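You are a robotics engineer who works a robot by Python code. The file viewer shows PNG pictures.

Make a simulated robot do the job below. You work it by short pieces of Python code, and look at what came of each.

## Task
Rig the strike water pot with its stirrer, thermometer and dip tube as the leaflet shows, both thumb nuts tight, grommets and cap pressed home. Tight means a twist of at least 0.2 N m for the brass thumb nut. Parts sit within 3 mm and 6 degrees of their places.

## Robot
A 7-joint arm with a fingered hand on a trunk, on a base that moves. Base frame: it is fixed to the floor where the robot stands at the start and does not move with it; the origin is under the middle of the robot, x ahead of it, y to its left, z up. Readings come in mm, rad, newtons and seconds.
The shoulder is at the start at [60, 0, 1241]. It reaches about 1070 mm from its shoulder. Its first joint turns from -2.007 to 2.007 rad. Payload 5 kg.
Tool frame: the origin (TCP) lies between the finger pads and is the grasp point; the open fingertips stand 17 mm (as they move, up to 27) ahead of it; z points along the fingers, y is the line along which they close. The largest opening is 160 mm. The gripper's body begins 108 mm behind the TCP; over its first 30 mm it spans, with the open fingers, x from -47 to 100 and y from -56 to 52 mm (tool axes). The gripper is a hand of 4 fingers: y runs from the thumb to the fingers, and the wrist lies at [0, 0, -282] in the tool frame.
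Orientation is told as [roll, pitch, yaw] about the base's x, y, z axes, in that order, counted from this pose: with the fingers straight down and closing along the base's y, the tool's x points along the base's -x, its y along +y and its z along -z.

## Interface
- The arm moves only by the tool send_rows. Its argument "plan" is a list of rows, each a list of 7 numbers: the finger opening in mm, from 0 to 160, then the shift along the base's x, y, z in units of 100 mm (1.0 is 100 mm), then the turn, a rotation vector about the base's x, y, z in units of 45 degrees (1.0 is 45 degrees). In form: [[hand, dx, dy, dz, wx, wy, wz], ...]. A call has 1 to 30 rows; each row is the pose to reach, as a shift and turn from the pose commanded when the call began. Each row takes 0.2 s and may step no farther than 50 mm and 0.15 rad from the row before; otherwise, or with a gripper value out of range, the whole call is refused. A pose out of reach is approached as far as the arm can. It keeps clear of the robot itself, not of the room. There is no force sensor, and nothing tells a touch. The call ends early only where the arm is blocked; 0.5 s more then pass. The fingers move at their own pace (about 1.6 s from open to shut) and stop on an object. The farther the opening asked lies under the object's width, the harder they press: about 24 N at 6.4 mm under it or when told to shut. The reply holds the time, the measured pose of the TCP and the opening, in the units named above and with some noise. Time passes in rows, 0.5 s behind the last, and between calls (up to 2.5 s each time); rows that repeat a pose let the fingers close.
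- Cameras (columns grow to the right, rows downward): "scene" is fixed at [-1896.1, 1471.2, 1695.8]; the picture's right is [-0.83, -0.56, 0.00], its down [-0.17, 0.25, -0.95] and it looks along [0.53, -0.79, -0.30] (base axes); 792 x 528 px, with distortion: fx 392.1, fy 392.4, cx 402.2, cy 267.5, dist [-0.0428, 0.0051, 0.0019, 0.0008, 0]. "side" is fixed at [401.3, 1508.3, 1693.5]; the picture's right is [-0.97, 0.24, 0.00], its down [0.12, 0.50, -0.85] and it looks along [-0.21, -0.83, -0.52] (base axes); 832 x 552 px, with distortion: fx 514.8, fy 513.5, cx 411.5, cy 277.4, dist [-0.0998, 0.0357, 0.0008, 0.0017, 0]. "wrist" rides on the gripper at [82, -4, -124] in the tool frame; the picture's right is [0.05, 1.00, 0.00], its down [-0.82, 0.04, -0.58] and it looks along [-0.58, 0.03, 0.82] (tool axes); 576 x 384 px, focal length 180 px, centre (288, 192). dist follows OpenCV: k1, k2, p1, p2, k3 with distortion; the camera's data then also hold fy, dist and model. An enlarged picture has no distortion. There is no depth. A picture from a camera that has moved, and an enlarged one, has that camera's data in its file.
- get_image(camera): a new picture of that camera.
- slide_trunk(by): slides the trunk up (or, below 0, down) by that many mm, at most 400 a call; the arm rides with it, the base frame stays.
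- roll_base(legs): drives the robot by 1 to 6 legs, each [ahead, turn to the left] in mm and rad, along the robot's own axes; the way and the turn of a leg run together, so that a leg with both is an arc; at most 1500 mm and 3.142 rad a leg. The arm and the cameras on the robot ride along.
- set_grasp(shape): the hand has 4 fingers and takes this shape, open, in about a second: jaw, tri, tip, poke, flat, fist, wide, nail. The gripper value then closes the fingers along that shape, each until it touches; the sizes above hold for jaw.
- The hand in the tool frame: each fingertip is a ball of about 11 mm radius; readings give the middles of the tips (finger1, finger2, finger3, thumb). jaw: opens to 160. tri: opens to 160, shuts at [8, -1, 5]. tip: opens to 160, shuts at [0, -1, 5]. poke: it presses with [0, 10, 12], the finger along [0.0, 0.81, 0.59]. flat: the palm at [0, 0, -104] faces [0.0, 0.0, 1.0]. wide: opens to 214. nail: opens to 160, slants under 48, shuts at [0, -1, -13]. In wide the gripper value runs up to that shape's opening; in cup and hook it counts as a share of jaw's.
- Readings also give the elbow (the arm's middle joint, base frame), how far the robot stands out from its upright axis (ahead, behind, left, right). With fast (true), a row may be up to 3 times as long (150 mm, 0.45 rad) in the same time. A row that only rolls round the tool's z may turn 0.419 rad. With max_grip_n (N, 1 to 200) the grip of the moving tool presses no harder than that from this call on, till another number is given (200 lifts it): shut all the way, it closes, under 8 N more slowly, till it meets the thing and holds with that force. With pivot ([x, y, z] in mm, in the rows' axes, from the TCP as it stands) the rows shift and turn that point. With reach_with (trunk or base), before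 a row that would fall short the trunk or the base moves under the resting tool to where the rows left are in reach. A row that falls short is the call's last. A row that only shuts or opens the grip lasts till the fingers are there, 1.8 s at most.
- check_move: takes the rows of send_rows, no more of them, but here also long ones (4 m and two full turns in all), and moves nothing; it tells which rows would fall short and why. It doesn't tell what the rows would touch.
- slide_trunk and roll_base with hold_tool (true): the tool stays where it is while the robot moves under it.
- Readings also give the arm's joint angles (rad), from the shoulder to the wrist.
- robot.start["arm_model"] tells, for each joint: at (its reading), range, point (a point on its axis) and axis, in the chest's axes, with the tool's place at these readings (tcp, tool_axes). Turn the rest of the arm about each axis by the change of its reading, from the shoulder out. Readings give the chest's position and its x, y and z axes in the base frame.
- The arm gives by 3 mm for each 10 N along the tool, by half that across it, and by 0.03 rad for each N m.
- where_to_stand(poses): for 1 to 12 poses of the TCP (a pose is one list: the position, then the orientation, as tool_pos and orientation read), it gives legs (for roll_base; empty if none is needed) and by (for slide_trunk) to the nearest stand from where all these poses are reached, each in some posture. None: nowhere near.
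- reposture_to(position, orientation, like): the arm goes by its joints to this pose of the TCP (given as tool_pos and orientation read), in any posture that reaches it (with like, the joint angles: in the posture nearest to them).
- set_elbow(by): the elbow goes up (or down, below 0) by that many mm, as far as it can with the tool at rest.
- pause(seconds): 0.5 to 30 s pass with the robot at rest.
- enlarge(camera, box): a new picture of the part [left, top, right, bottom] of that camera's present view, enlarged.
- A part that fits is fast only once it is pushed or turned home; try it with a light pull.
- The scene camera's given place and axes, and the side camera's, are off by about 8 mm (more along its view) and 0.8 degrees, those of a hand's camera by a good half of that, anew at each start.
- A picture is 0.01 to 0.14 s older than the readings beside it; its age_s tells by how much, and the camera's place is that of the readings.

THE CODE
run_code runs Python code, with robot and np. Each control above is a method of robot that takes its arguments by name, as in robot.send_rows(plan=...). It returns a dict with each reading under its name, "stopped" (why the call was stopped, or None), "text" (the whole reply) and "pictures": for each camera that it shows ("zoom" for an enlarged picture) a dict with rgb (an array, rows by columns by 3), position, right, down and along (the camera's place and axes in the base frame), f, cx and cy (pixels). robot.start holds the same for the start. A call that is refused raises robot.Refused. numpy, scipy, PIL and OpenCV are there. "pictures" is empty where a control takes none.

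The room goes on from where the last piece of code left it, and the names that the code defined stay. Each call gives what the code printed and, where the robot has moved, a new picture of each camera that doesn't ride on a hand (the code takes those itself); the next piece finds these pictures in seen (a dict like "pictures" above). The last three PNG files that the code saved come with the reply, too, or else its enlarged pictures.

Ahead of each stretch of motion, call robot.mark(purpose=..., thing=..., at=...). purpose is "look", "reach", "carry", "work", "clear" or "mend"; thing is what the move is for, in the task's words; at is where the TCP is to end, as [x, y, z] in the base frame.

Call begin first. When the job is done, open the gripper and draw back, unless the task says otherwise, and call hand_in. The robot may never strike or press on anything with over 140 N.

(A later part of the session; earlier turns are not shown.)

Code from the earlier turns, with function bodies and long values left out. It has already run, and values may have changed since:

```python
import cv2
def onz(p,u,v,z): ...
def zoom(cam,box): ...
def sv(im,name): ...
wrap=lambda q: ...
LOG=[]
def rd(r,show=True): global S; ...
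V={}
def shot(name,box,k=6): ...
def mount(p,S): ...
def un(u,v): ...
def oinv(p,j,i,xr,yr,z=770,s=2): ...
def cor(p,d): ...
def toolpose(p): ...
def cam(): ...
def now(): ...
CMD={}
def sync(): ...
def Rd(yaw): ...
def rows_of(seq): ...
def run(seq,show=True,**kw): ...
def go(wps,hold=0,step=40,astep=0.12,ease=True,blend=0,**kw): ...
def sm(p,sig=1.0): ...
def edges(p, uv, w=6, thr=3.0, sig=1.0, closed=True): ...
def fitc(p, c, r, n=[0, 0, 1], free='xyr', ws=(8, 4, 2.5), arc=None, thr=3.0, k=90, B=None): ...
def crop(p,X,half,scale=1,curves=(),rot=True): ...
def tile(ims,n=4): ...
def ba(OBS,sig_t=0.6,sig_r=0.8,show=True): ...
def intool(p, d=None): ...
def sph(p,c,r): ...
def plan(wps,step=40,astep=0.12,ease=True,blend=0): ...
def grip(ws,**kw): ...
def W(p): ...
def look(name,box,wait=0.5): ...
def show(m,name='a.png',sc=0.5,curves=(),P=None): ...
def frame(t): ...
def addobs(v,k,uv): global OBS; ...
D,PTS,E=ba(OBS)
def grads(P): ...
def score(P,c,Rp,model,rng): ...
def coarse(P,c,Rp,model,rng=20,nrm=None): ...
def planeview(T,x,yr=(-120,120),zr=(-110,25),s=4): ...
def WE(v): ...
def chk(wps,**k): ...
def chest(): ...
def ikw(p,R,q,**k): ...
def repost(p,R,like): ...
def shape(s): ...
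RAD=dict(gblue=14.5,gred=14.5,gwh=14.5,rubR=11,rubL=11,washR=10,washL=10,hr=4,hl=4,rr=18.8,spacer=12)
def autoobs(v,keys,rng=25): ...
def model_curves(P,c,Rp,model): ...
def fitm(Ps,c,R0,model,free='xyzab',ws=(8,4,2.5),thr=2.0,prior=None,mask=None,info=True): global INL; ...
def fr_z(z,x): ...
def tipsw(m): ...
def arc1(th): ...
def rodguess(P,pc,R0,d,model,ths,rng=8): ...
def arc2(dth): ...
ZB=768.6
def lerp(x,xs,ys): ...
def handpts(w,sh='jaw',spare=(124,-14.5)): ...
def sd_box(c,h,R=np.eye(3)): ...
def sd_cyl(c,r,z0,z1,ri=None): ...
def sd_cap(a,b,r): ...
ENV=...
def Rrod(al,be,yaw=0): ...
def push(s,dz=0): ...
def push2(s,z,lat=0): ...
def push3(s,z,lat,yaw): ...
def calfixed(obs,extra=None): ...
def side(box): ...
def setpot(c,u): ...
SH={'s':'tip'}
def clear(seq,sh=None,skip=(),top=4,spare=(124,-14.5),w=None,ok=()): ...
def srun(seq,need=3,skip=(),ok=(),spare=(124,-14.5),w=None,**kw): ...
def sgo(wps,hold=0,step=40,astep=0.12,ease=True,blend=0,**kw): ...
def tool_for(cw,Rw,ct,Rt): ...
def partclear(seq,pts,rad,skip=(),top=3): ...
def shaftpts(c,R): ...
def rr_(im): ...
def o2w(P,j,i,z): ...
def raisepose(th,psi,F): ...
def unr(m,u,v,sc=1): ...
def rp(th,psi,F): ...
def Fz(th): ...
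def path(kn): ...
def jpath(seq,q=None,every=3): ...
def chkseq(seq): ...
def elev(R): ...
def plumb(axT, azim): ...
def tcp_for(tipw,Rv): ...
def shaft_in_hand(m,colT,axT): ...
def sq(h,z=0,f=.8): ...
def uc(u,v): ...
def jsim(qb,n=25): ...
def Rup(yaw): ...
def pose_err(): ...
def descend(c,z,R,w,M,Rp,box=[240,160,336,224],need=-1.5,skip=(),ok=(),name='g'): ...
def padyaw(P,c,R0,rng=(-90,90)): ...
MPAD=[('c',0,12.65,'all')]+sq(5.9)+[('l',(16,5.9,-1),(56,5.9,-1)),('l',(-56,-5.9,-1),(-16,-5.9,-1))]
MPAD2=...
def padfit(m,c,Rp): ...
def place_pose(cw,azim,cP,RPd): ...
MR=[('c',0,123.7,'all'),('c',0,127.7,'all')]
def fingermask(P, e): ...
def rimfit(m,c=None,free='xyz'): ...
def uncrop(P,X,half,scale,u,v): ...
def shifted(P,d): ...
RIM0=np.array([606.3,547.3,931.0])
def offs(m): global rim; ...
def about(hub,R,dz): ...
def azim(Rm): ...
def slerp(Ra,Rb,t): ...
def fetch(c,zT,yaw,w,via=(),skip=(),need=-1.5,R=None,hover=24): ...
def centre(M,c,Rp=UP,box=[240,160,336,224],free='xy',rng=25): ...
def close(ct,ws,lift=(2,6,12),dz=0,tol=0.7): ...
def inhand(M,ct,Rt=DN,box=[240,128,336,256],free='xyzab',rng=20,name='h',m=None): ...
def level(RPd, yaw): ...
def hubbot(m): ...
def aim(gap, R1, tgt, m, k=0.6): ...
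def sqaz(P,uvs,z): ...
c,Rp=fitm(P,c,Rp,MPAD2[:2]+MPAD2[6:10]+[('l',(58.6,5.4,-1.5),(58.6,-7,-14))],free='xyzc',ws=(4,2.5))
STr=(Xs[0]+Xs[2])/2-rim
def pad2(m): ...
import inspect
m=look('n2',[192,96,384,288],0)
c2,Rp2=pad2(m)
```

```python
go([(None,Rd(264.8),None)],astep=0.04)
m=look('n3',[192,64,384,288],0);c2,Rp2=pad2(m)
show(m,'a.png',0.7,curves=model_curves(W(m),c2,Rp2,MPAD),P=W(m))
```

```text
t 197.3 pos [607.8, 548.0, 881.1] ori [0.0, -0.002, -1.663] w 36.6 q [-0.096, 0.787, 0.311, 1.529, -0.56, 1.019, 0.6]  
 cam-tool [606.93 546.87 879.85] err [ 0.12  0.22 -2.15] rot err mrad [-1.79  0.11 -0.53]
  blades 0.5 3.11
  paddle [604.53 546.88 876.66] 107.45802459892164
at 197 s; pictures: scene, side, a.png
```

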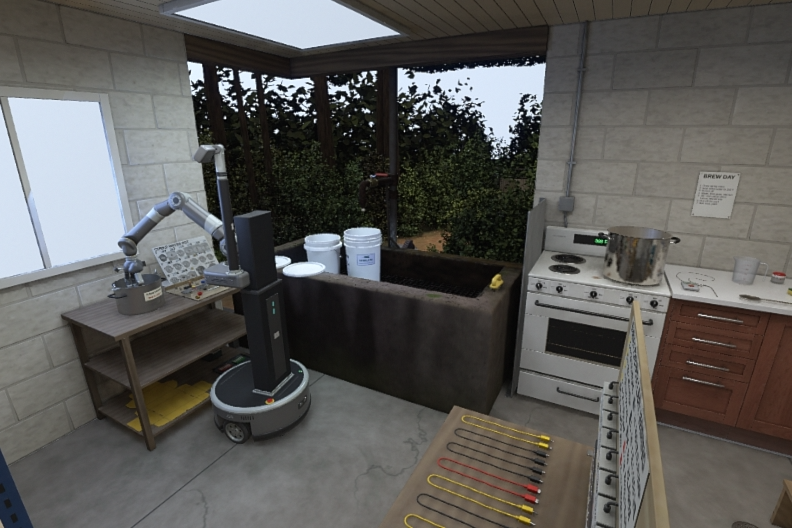

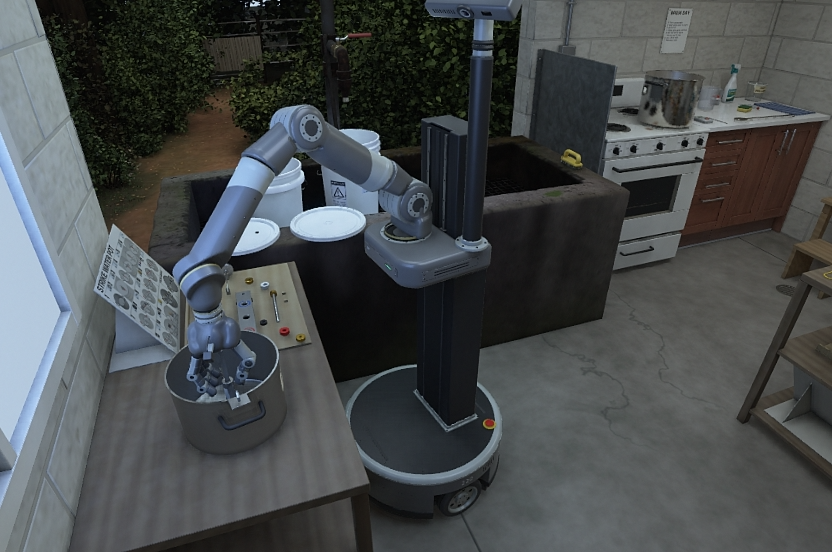

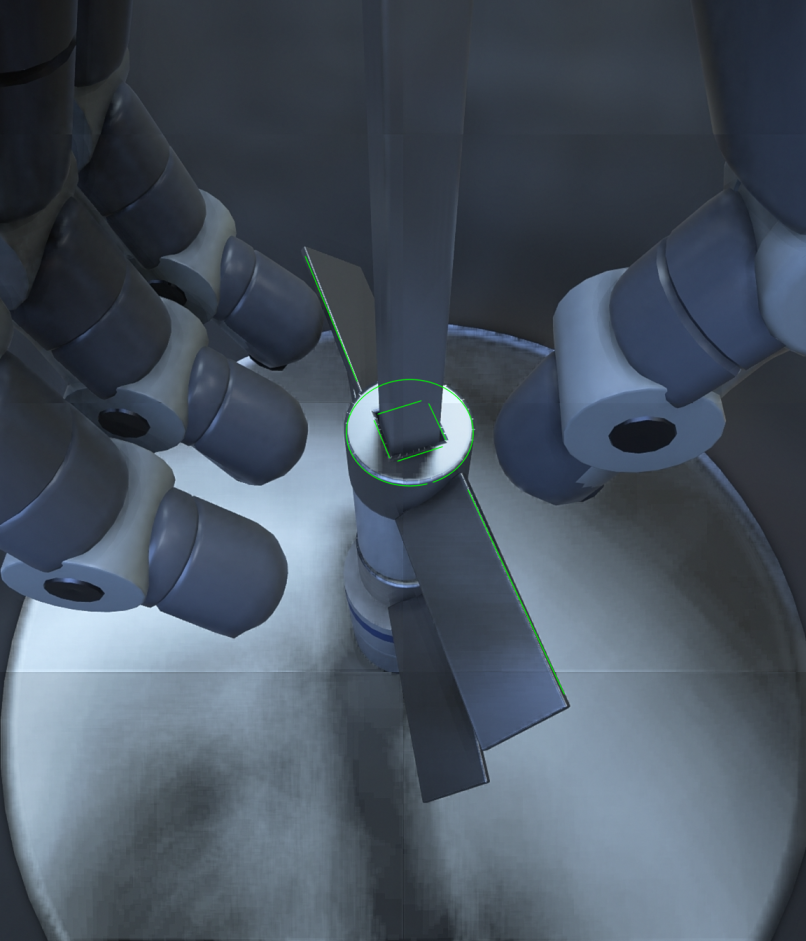

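```python
P=W(m)
def cor_az(P,m,uvs,z,sc):
    X=[onz(P,*unr(m,u,v,sc),z) for u,v in uvs];return X
A=cor_az(P,m,[(568,706),(305,247)],875.5,0.7);print(A,np.linalg.norm(A[0]-A[1]),(A[0]+A[1])/2,np.degrees(np.arctan2(*(A[0]-A[1])[1::-1])))
B=cor_az(P,m,[(488,781)],875.5-51.3,0.7);cc=(A[0]+A[1])/2;print(B,np.linalg.norm((B[0]-cc)[:2]),np.degrees(np.arctan2(*(B[0]-cc)[1::-1])))
P1=W(V['n1']);A1=cor_az(P1,V['n1'],[(543,846),(402,277)],875.5,0.8);c1=(A1[0]+A1[1])/2;print(A1,np.linalg.norm(A1[0]-A1[1]),c1,np.degrees(np.arctan2(*(A1[0]-A1[1])[1::-1])))
B1=cor_az(P1,V['n1'],[(473,912)],875.5-51.3,0.8);print(B1,np.linalg.norm((B1[0]-c1)[:2]),np.degrees(np.arctan2(*(B1[0]-c1)[1::-1])))
sv(crop(P,c2,90,5),'a.png')
```

```text
[array([581.74, 600.41, 875.5 ]), array([627.04, 492.06, 875.5 ])] 117.43991730008916 [604.39 546.24 875.5 ] 112.68703090732359
[array([590.78, 603.1 , 824.2 ])] 58.46775872722209 103.45358921922691
[array([579.36, 597.49, 875.5 ]), array([633.22, 493.71, 875.5 ])] 116.93305961502358 [606.29 545.6  875.5 ] 117.42936793530784
[array([588.26, 601.21, 824.2 ])] 58.462057643462074 107.96382315103708
at 197 s; pictures: a.png
```

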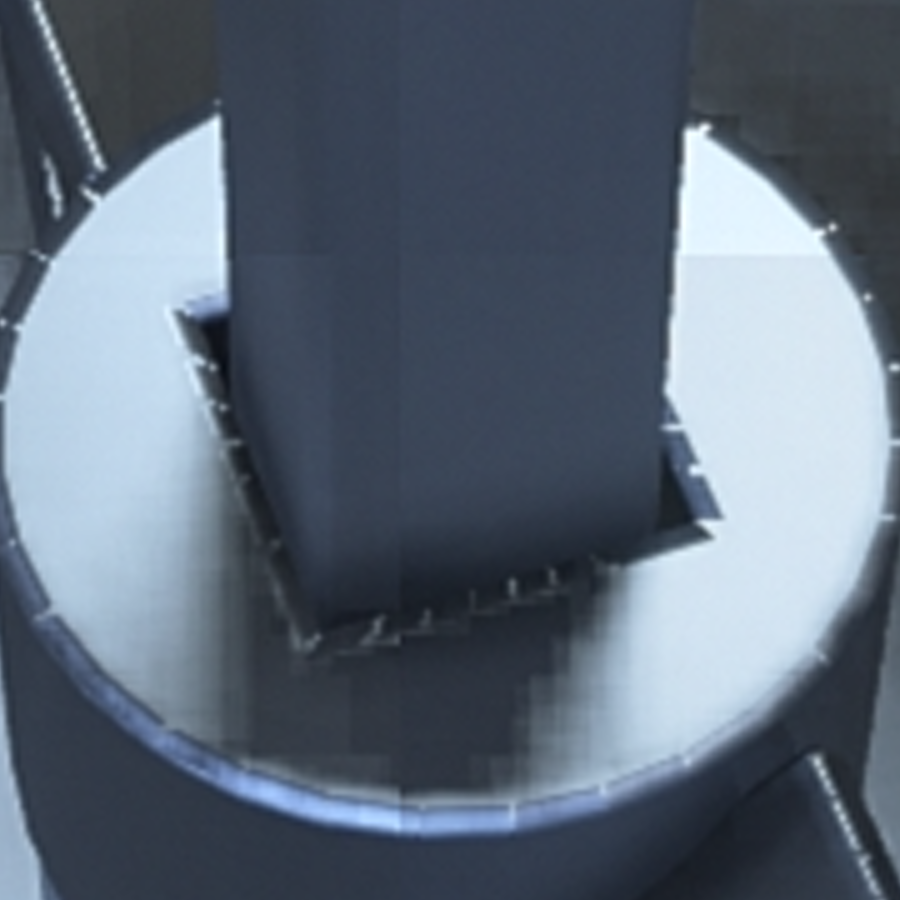

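```python
for l in LOG:
    if l.get('shape')=='jaw' and l['width']<60: print(l['clock'],l['width'],[t[1] for t in l['fingertips']])
sv(crop(P,c2,90,3),'a.png')
```

```text
17.5 50.3 [35.1, 35.0, 35.3, -37.1]
18.0 50.3 [35.1, 35.0, 35.3, -37.1]
20.0 28.0 [20.8, 29.3, 20.8, -24.1]
24.2 28.4 [23.9, 28.0, 25.2, -27.1]
24.7 28.4 [23.9, 28.0, 25.2, -27.1]
26.4 28.4 [23.9, 28.0, 25.2, -27.1]
26.9 28.4 [23.9, 28.0, 25.2, -27.1]
28.2 28.4 [23.9, 28.0, 25.2, -27.1]
28.7 28.4 [23.9, 28.0, 25.2, -27.1]
29.8 28.4 [23.9, 28.0, 25.2, -27.1]
30.5 28.4 [23.9, 28.0, 25.2, -27.1]
32.1 46.2 [32.3, 33.7, 33.7, -36.3]
34.0 46.8 [32.3, 33.6, 33.7, -36.3]
34.5 46.8 [32.3, 33.6, 33.7, -36.3]
40.6 45.5 [33.6, 33.6, 33.7, -34.7]
86.2 22.1 [21.2, 22.0, 20.8, -24.2]
87.9 11.8 [11.6, 16.4, 12.9, -11.0]
89.1 10.9 [11.6, 16.4, 11.4, -11.0]
92.4 9.8 [10.2, 16.4, 11.6, -11.0]
95.7 6.9 [9.3, 16.4, 10.6, -10.9]
96.2 6.9 [9.3, 16.4, 10.6, -10.9]
100.9 6.3 [8.6, 16.4, 10.6, -10.9]
101.4 6.3 [8.6, 16.4, 10.6, -10.9]
103.1 6.4 [8.6, 16.4, 10.6, -10.9]
103.6 6.4 [8.6, 16.4, 10.6, -10.9]
105.2 6.4 [8.6, 16.4, 10.6, -10.9]
106.3 6.3 [8.6, 16.4, 10.6, -10.9]
107.9 43.0 [32.4, 32.2, 31.9, -34.3]
112.2 49.4 [34.6, 34.5, 35.0, -38.2]
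112.7 49.4 [34.6, 34.5, 35.0, -38.2]
118.7 49.7 [34.6, 34.5, 35.0, -38.2]
119.2 49.7 [34.6, 34.5, 35.0, -38.2]
121.1 37.9 [30.1, 30.1, 30.4, -31.9]
123.2 21.7 [17.7, 25.2, 19.3, -20.1]
124.7 20.0 [19.4, 22.9, 20.1, -20.5]
192.4 39.2 [28.9, 27.9, 27.8, -33.6]
194.8 36.6 [28.8, 28.9, 29.0, -31.2]
196.5 36.6 [28.8, 28.9, 29.0, -31.2]
197.3 36.6 [28.8, 28.9, 29.0, -31.2]
at 197 s; pictures: a.png
```

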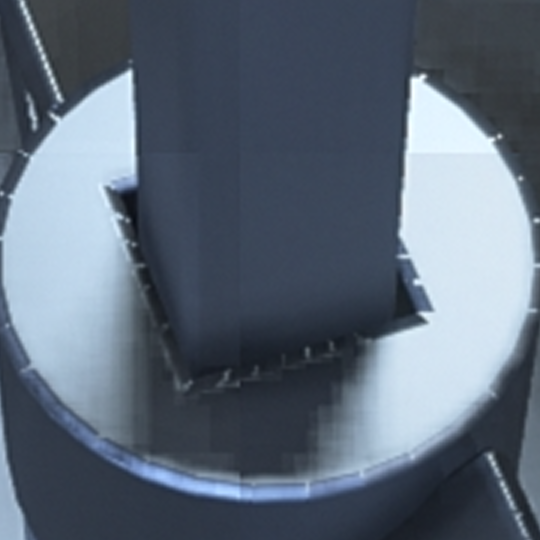

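```python
robot.mark(purpose='reach',thing='second paddle',at=[605,546,877])
go([(CMD['p']+[-1,0,0],Rd(276),None),(CMD['p']+[-1.7,-0.2,-4.5],Rd(287),None)],astep=0.1,ease=False)
m=look('n4',[192,64,384,288],0);c2,Rp2=pad2(m)
p,R=toolpose(m);print('hub in tool',(c2-p)@R,S['fingertips'])
show(m,'a.png',0.7,curves=model_curves(W(m),c2,Rp2,MPAD),P=W(m))
```

```text
t 198.4 pos [607.3, 546.8, 876.5] ori [-0.002, -0.002, -1.27] w 36.6 q [-0.051, 0.803, 0.38, 1.536, -0.632, 1.018, 0.262]  
 cam-tool [605.69 548.34 874.9 ] err [ 0.57  1.89 -2.6 ] rot err mrad [-1.73 -2.29  2.77]
  blades -0.5 1.73
  paddle [606.12 547.4  876.66] 106.85522966397602
hub in tool [-1.03  0.14 -1.76] [[30.3, 28.8, 6.6], [0.6, 28.9, 6.5], [-29.8, 29.0, 5.9], [0.7, -31.2, 4.1]]
at 198 s; pictures: scene, side, a.png
```

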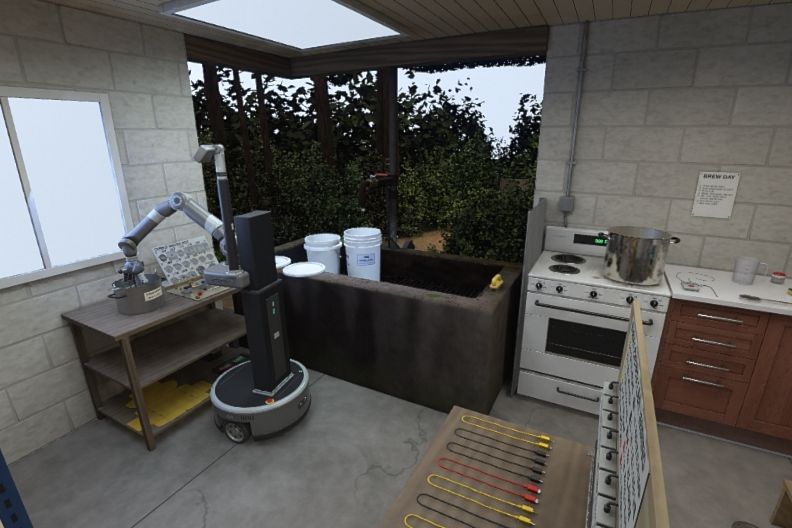

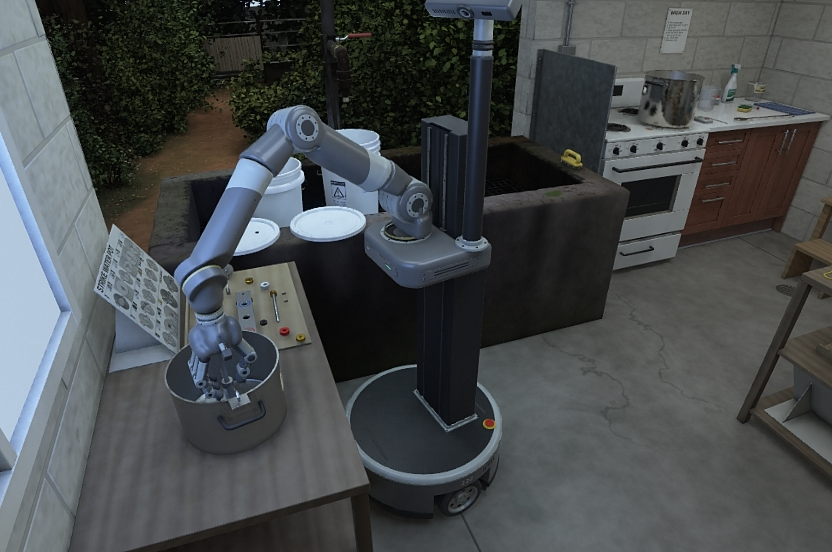

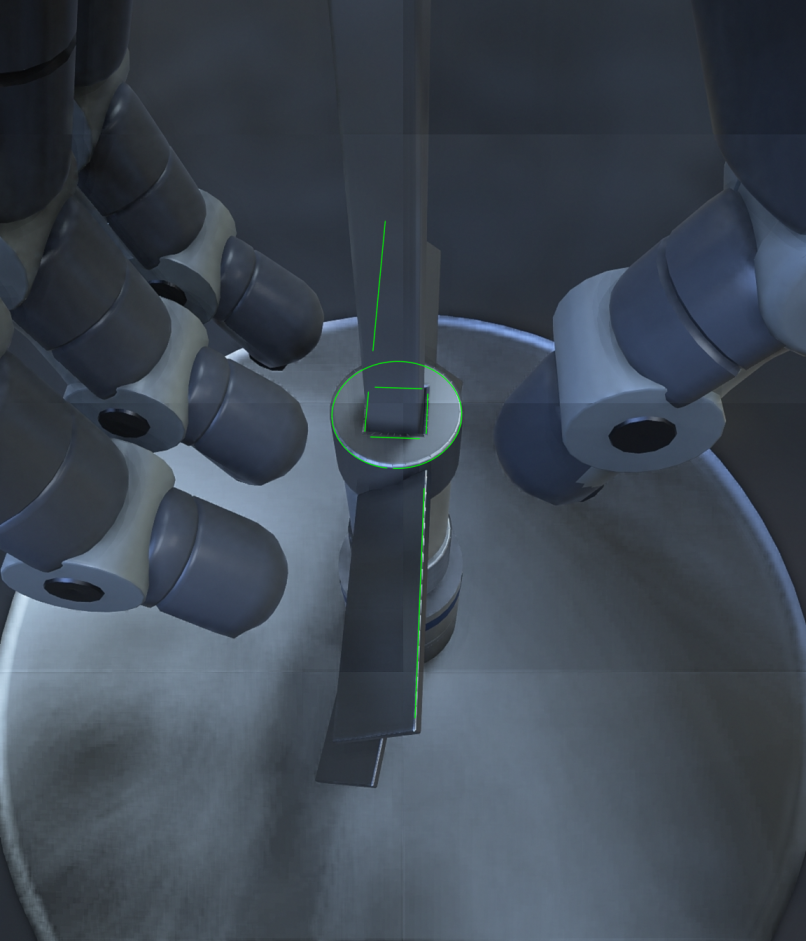

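```python
robot.mark(purpose='work',thing='second paddle',at=[605,546,877])
p0=CMD['p']+CMD['R']@np.array([-0.8,0,0])
r=run([(p0,CMD['R'],w) for w in (29,20)],show=False,max_grip_n=4);print(r['fingertips'],r['width'])
r=run([(p0+[0,0,2.5],Rd(287),20),(p0+[0,0,2.5],Rd(283),20),(p0+[0,0,2.5],Rd(279.5),20),(p0+[0,0,0.5],Rd(279.5),20)]);print(r['fingertips'],r['width'])
m=look('n5',[192,64,384,288],0);c2,Rp2=pad2(m)
show(m,'a.png',0.7,curves=model_curves(W(m),c2,Rp2,MPAD),P=W(m))
```

```text
[[30.0, 19.3, 4.6], [0.8, 23.1, 6.0], [-30.2, 20.6, 5.1], [0.8, -22.0, 2.8]] 23.2
t 201.4 pos [604.9, 545.3, 877.5] ori [-0.001, -0.001, -1.405] w 22.9 q [-0.065, 0.792, 0.353, 1.541, -0.6, 1.014, 0.374]  
 cam-tool [605.75 545.47 876.85] err [ 0.4  -0.22 -1.15] rot err mrad [-1.76 -0.23  2.58]
[[30.0, 19.3, 4.6], [0.8, 23.1, 6.0], [-29.9, 20.0, 6.5], [0.1, -21.7, 4.3]] 22.9
  blades -7.5 1.78
  paddle [607.83 545.48 876.66] 99.8384105857518
at 201 s; pictures: scene, side, a.png
```

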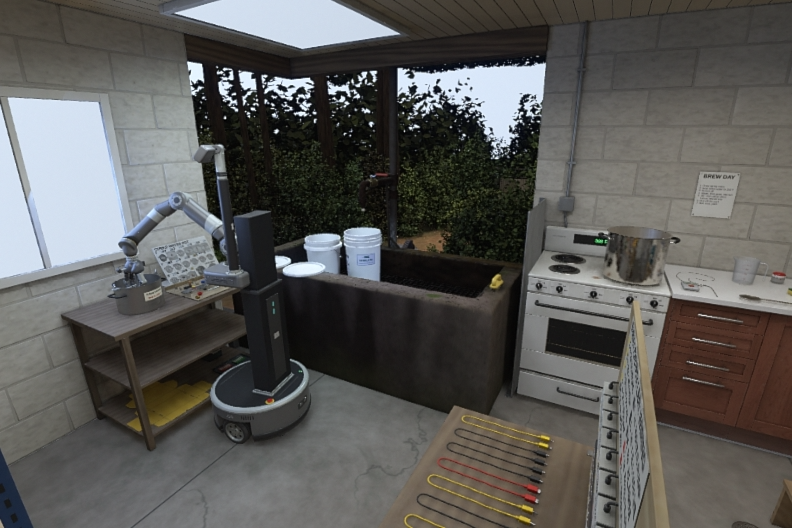

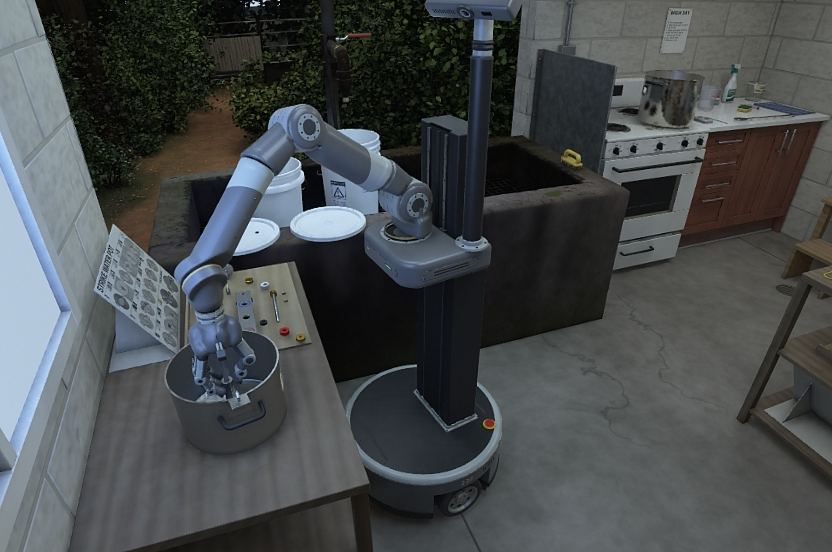

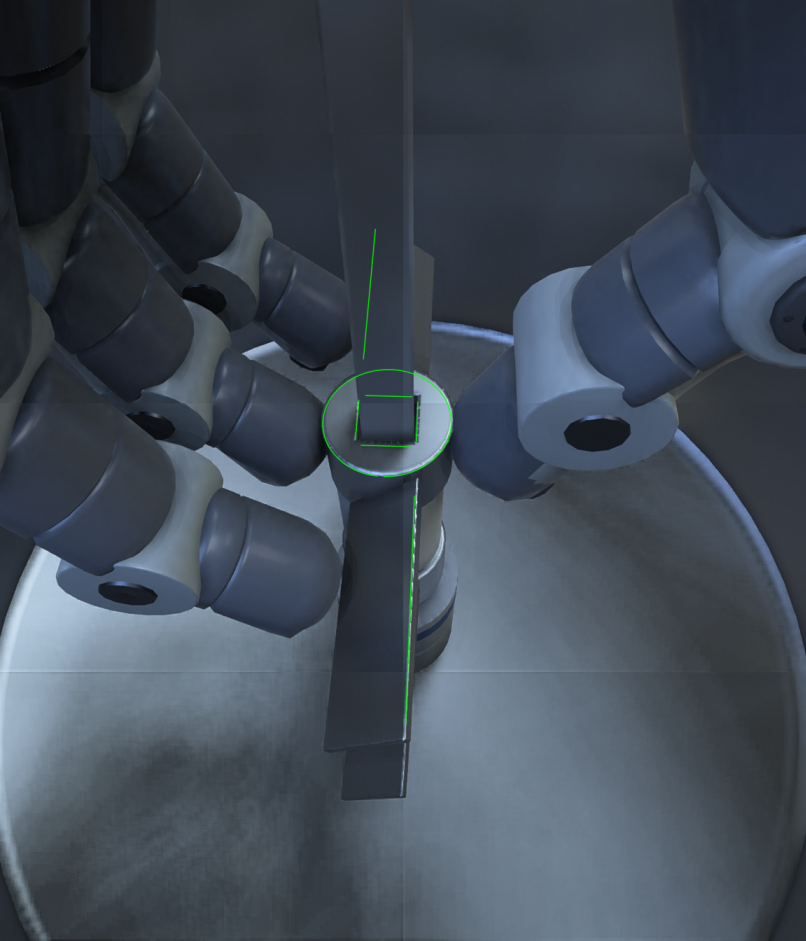

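```python
P=W(m)
A=cor_az(P,m,[(410,741)],875.5,0.7);B=cor_az(P,m,[(406,797)],875.5-51.3,0.7)
print(np.degrees(np.arctan2(*(A[0]-c2)[1::-1]))-5.75,np.degrees(np.arctan2(*(B[0]-(c2*.6+.4*RIM0))[1::-1]))-5.75)
z=zoom('wrist',[260,140,324,204]);z2=zoom('wrist',[260,60,324,124])
def en(im): 
    im=np.asarray(im).astype(float);return np.clip((im-20)*2.2,0,255).astype(np.uint8)
print(z['rgb'].shape)
sv(np.hstack([cv2.resize(rr_(en(q['rgb'])),(768,768),interpolation=cv2.INTER_CUBIC) for q in (z,z2)]),'a.png')
sv(en(crop(P,c2,90,5)),'b.png')
```

```text
100.66903806956607 99.2388846696397
(384, 576, 3)
at 201 s; pictures: a.png, b.png
```

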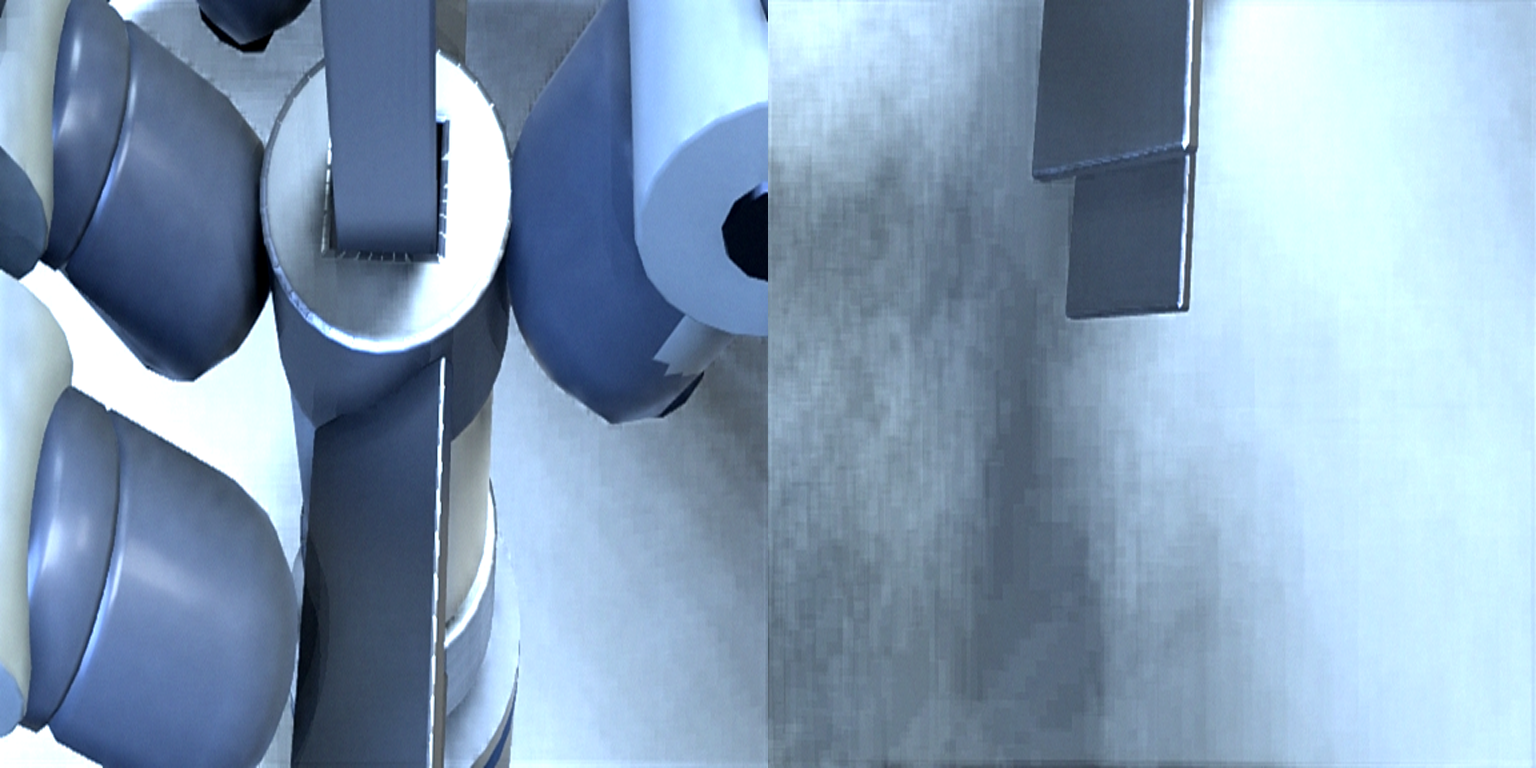

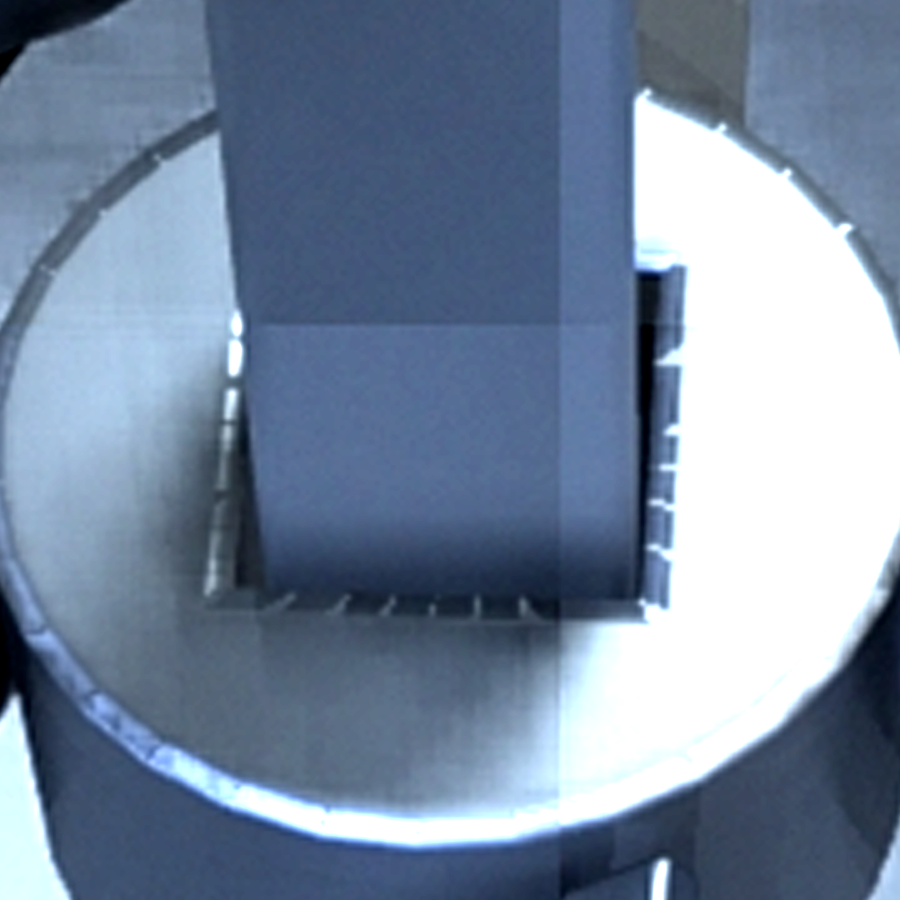

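```python
robot.mark(purpose='clear',thing='second paddle',at=[605,546,1012])
p0=CMD['p']+[0,0,-1.0]
run([(p0,CMD['R'],20),(p0,CMD['R'],40)],show=False,max_grip_n=200)
sgo([(p0+[0,0,25],None,None),(p0+[0,0,138],None,None)],step=[14,40],need=2)
m=look('n6',[32,0,544,320],0);P=W(m);rim=rimfit(m,RIM0)
show(m,'a.png',0.45)
sv(tile([crop(P,rim+STr,50,8),crop(P,c2,200,2)],2),'b.png')
```

```text
clear: body-shaft 11.0@0, f2-shaft 11.3@0, th-shaft 14.7@0, f1-shaft 22.3@0
t 204.8 pos [604.1, 547.6, 1015.0] ori [0.001, -0.003, -1.402] w 40.3 q [-0.042, 0.614, 0.394, 1.463, -0.62, 1.312, 0.223]  
 cam-tool [ 603.37  546.47 1015.63] err [-1.98  0.78  0.63] rot err mrad [-2.55 -1.35  2.37]
  rim [605.75 546.61 931.36] n 402 sd [0.03 0.02 0.05]
at 205 s; pictures: scene, side, a.png, b.png
```

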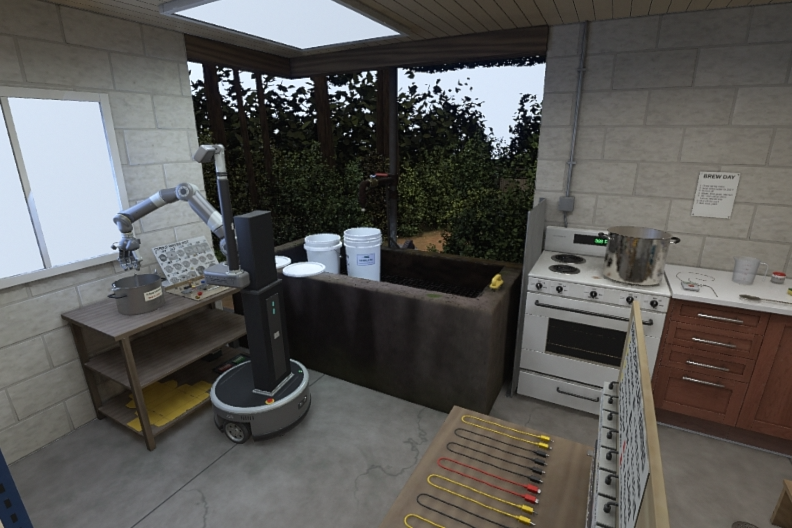

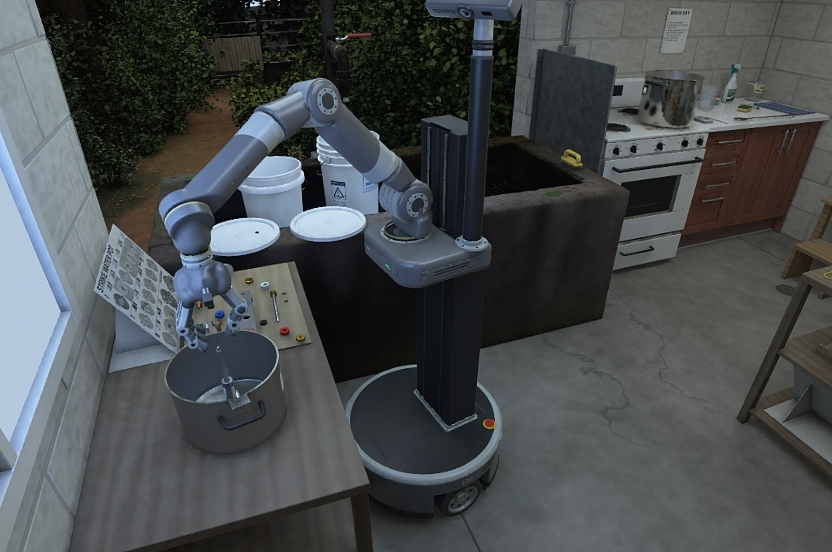

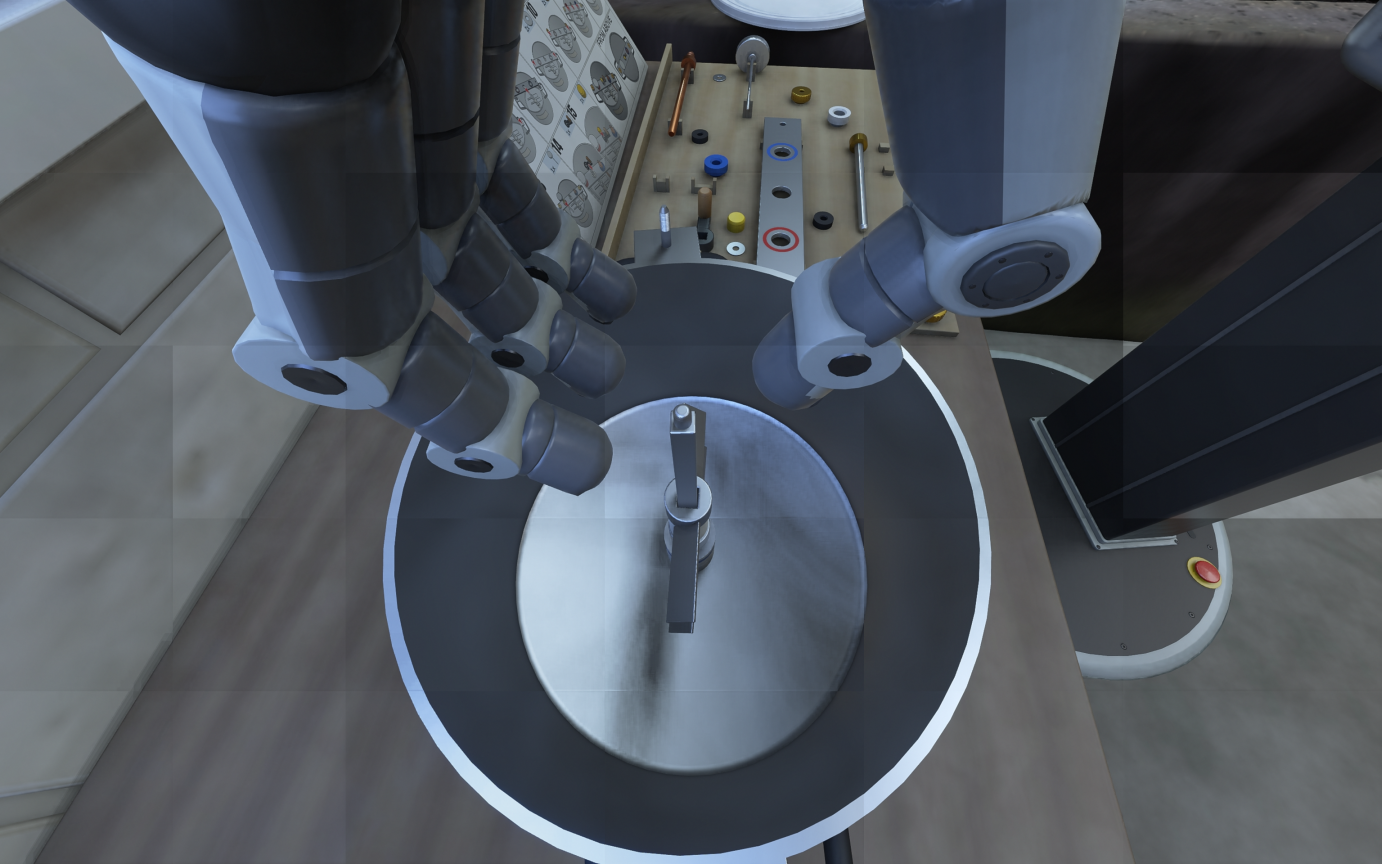

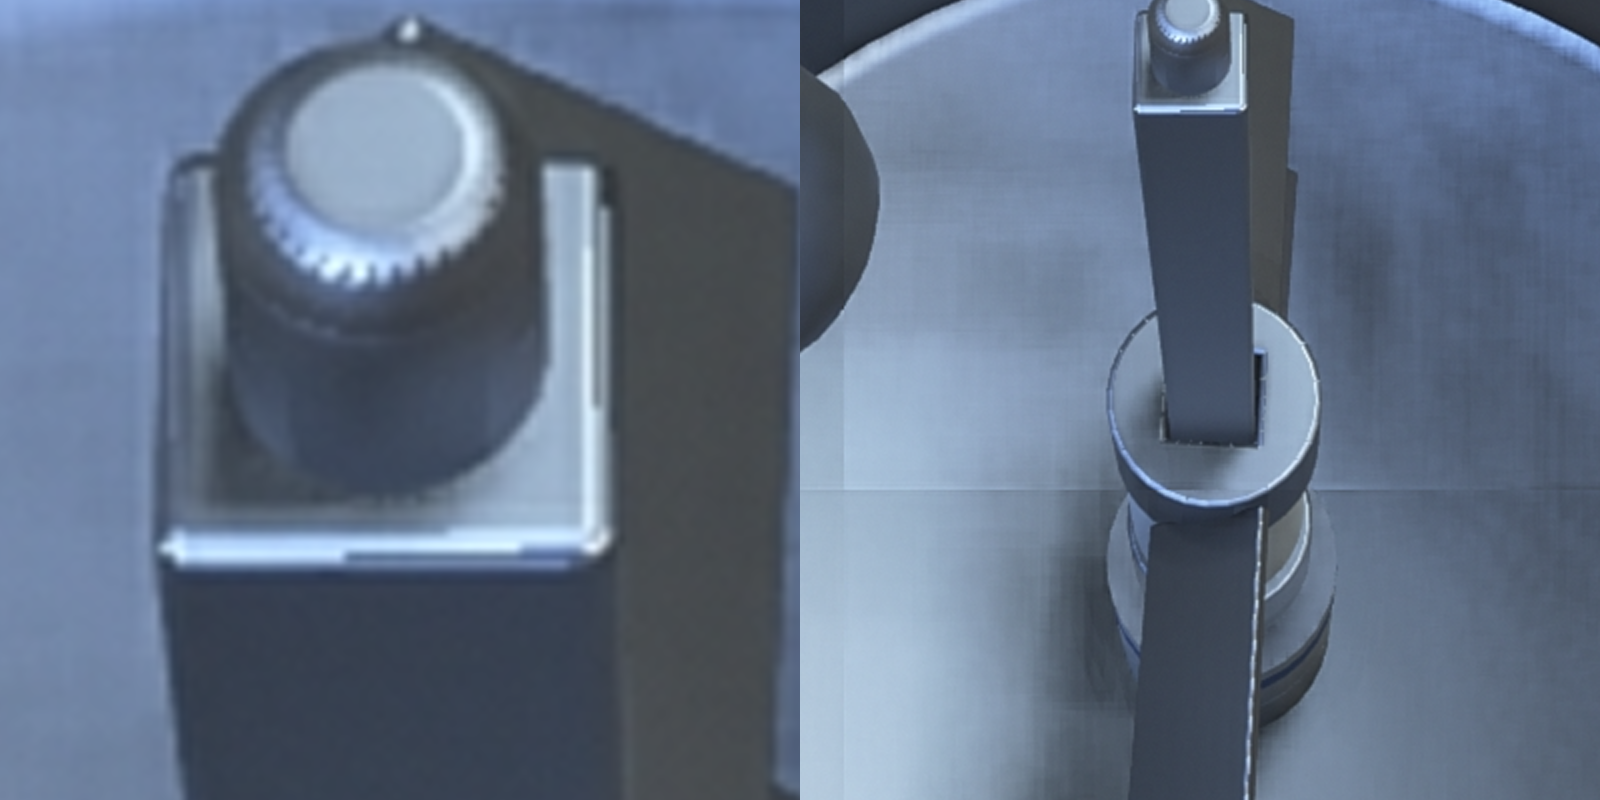

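```python
for k in ['rubL','rubR','gblue','gwh','nutF','cap','washL','washR']:
    try:
        r_={'cap':10.5,'nutF':14}.get(k,RAD.get(k));x,f,e=fitc(P,PTS[k],r_,free='xy',ws=(8,4,2.5));print(k,x[:3]-PTS[k],round(f,2))
    except Exception as ex: print(k,ex)
# which yaw leaves the most room at rubL (tip model, low)
for yaw in range(150,420,10):
    print(yaw,end=' ');clear([(PTS['rubL']*[1,1,0]+[0,0,ZB+10],Rd(yaw),32)],sh='tip',skip=('board','table','rubL'),top=2)
```

```text
rubL [-3.66 -2.22  0.  ] 0.86
rubR [-2.87 -3.57  0.  ] 0.86
gblue [-3.03 -3.31  0.  ] 0.88
gwh [-0.73 -1.85  0.  ] 0
nutF [-3.64 -4.42  0.  ] 0.78
cap [-0.3  -2.36  0.  ] 0.22
washL [-3.18 -2.25  0.  ] 0.82
washR [-2.79 -5.07  0.  ] 0.64
150   clear: th-bar -7.8@0, f1-well -1.8@0
160   clear: th-bar -3.1@0, f1-wellc 6.8@0
170   clear: th-bar 2.4@0, f3-well 5.8@0
180   clear: f3-well -1.7@0, f1-bar 0.1@0
190   clear: f1-bar -2.3@0, f3-wellc 10.1@0
200   clear: f1-bar -2.3@0, f2-bar 3.7@0
210   clear: f2-bar -2.7@0, f3-bar -2.3@0
220   clear: f2-bar -8.3@0, f3-bar -2.3@0
230   clear: f2-bar -11.6@0, f3-bar -2.3@0
240   clear: f2-bar -13.2@0, f1-crC -4.1@0
250   clear: f2-bar -13.2@0, th-well -3.4@0
260   clear: f2-bar -13.2@0, th-well -5.6@0
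270   clear: f1-knob -15.3@0, f2-bar -13.2@0
280   clear: f2-bar -13.2@0, th-well -6.4@0
290   clear: f2-bar -13.2@0, th-well -5.4@0
300   clear: f2-bar -13.2@0, f3-knob -11.5@0
310   clear: f2-bar -13.2@0, th-well -1.3@0
320   clear: f2-bar -12.3@0, f1-bar -2.3@0
330   clear: f2-bar -9.1@0, f1-bar -2.3@0
340   clear: f2-bar -3.6@0, f1-bar -2.3@0
350   clear: f3-bar -2.3@0, f2-bar 2.6@0
360   clear: f3-bar -2.3@0, f2-bar 9.4@0
370   clear: f3-bar -1.5@0, th-bar 9.3@0
380   clear: th-bar 3.4@0, f1-gred 10.7@0
390   clear: th-bar -2.2@0, f1-nutN 5.4@0
400   clear: th-bar -7.1@0, f2-well 11.6@0
410   clear: th-bar -11.0@0, f2-well 6.4@0
at 205 s; pictures: none, as the robot has not moved
```

```python
robot.mark(purpose='reach',thing='rubber washer',at=[538,179,780])
shape('nail');SH['s']='nail'
c=PTS['rubL']
sgo([([570,340,1005],Rd(335),32),([c[0],c[1],900],Rd(377),32),([c[0],c[1],830],Rd(377),32)],step=[45,45,30],astep=0.14,blend=40,need=10)
print(S['fingertips'],S['width'])
m=look('r1',[96,64,480,320],0);P=W(m)
show(m,'a.png',0.55)
sv(np.asarray(side([180,250,340,370])['rgb']),'b.png')
```

```text
t 205.7 pos [604.1, 547.5, 1014.6] ori [0.0, -0.003, -1.402] w 159.8 q [-0.044, 0.616, 0.394, 1.463, -0.62, 1.314, 0.223]  
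[[29.8, 115.2, -7.9], [-0.2, 90.0, 7.5], [-30.3, 120.6, -10.8], [0.3, -88.0, 6.0]]
  clear: f2-shaft 22.8@0, f3-studR 28.8@8, th-shaft 31.7@0, f1-studR 78.6@8
t 209.3 pos [537.4, 178.7, 830.1] ori [-0.001, 0.0, 0.297] w 32.0 q [0.78, 0.62, 0.506, 2.136, -0.754, 0.609, -1.573]  
 cam-tool [538.35 179.36 828.93] err [ 0.48 -0.02 -1.07] rot err mrad [0.22 1.02 1.87]
[[30.2, 123.7, -13.3], [0.2, 25.9, -12.6], [-29.7, 124.8, -14.9], [1.0, -29.6, -14.3]] 32.0
at 209 s; pictures: scene, side, a.png, b.png
```

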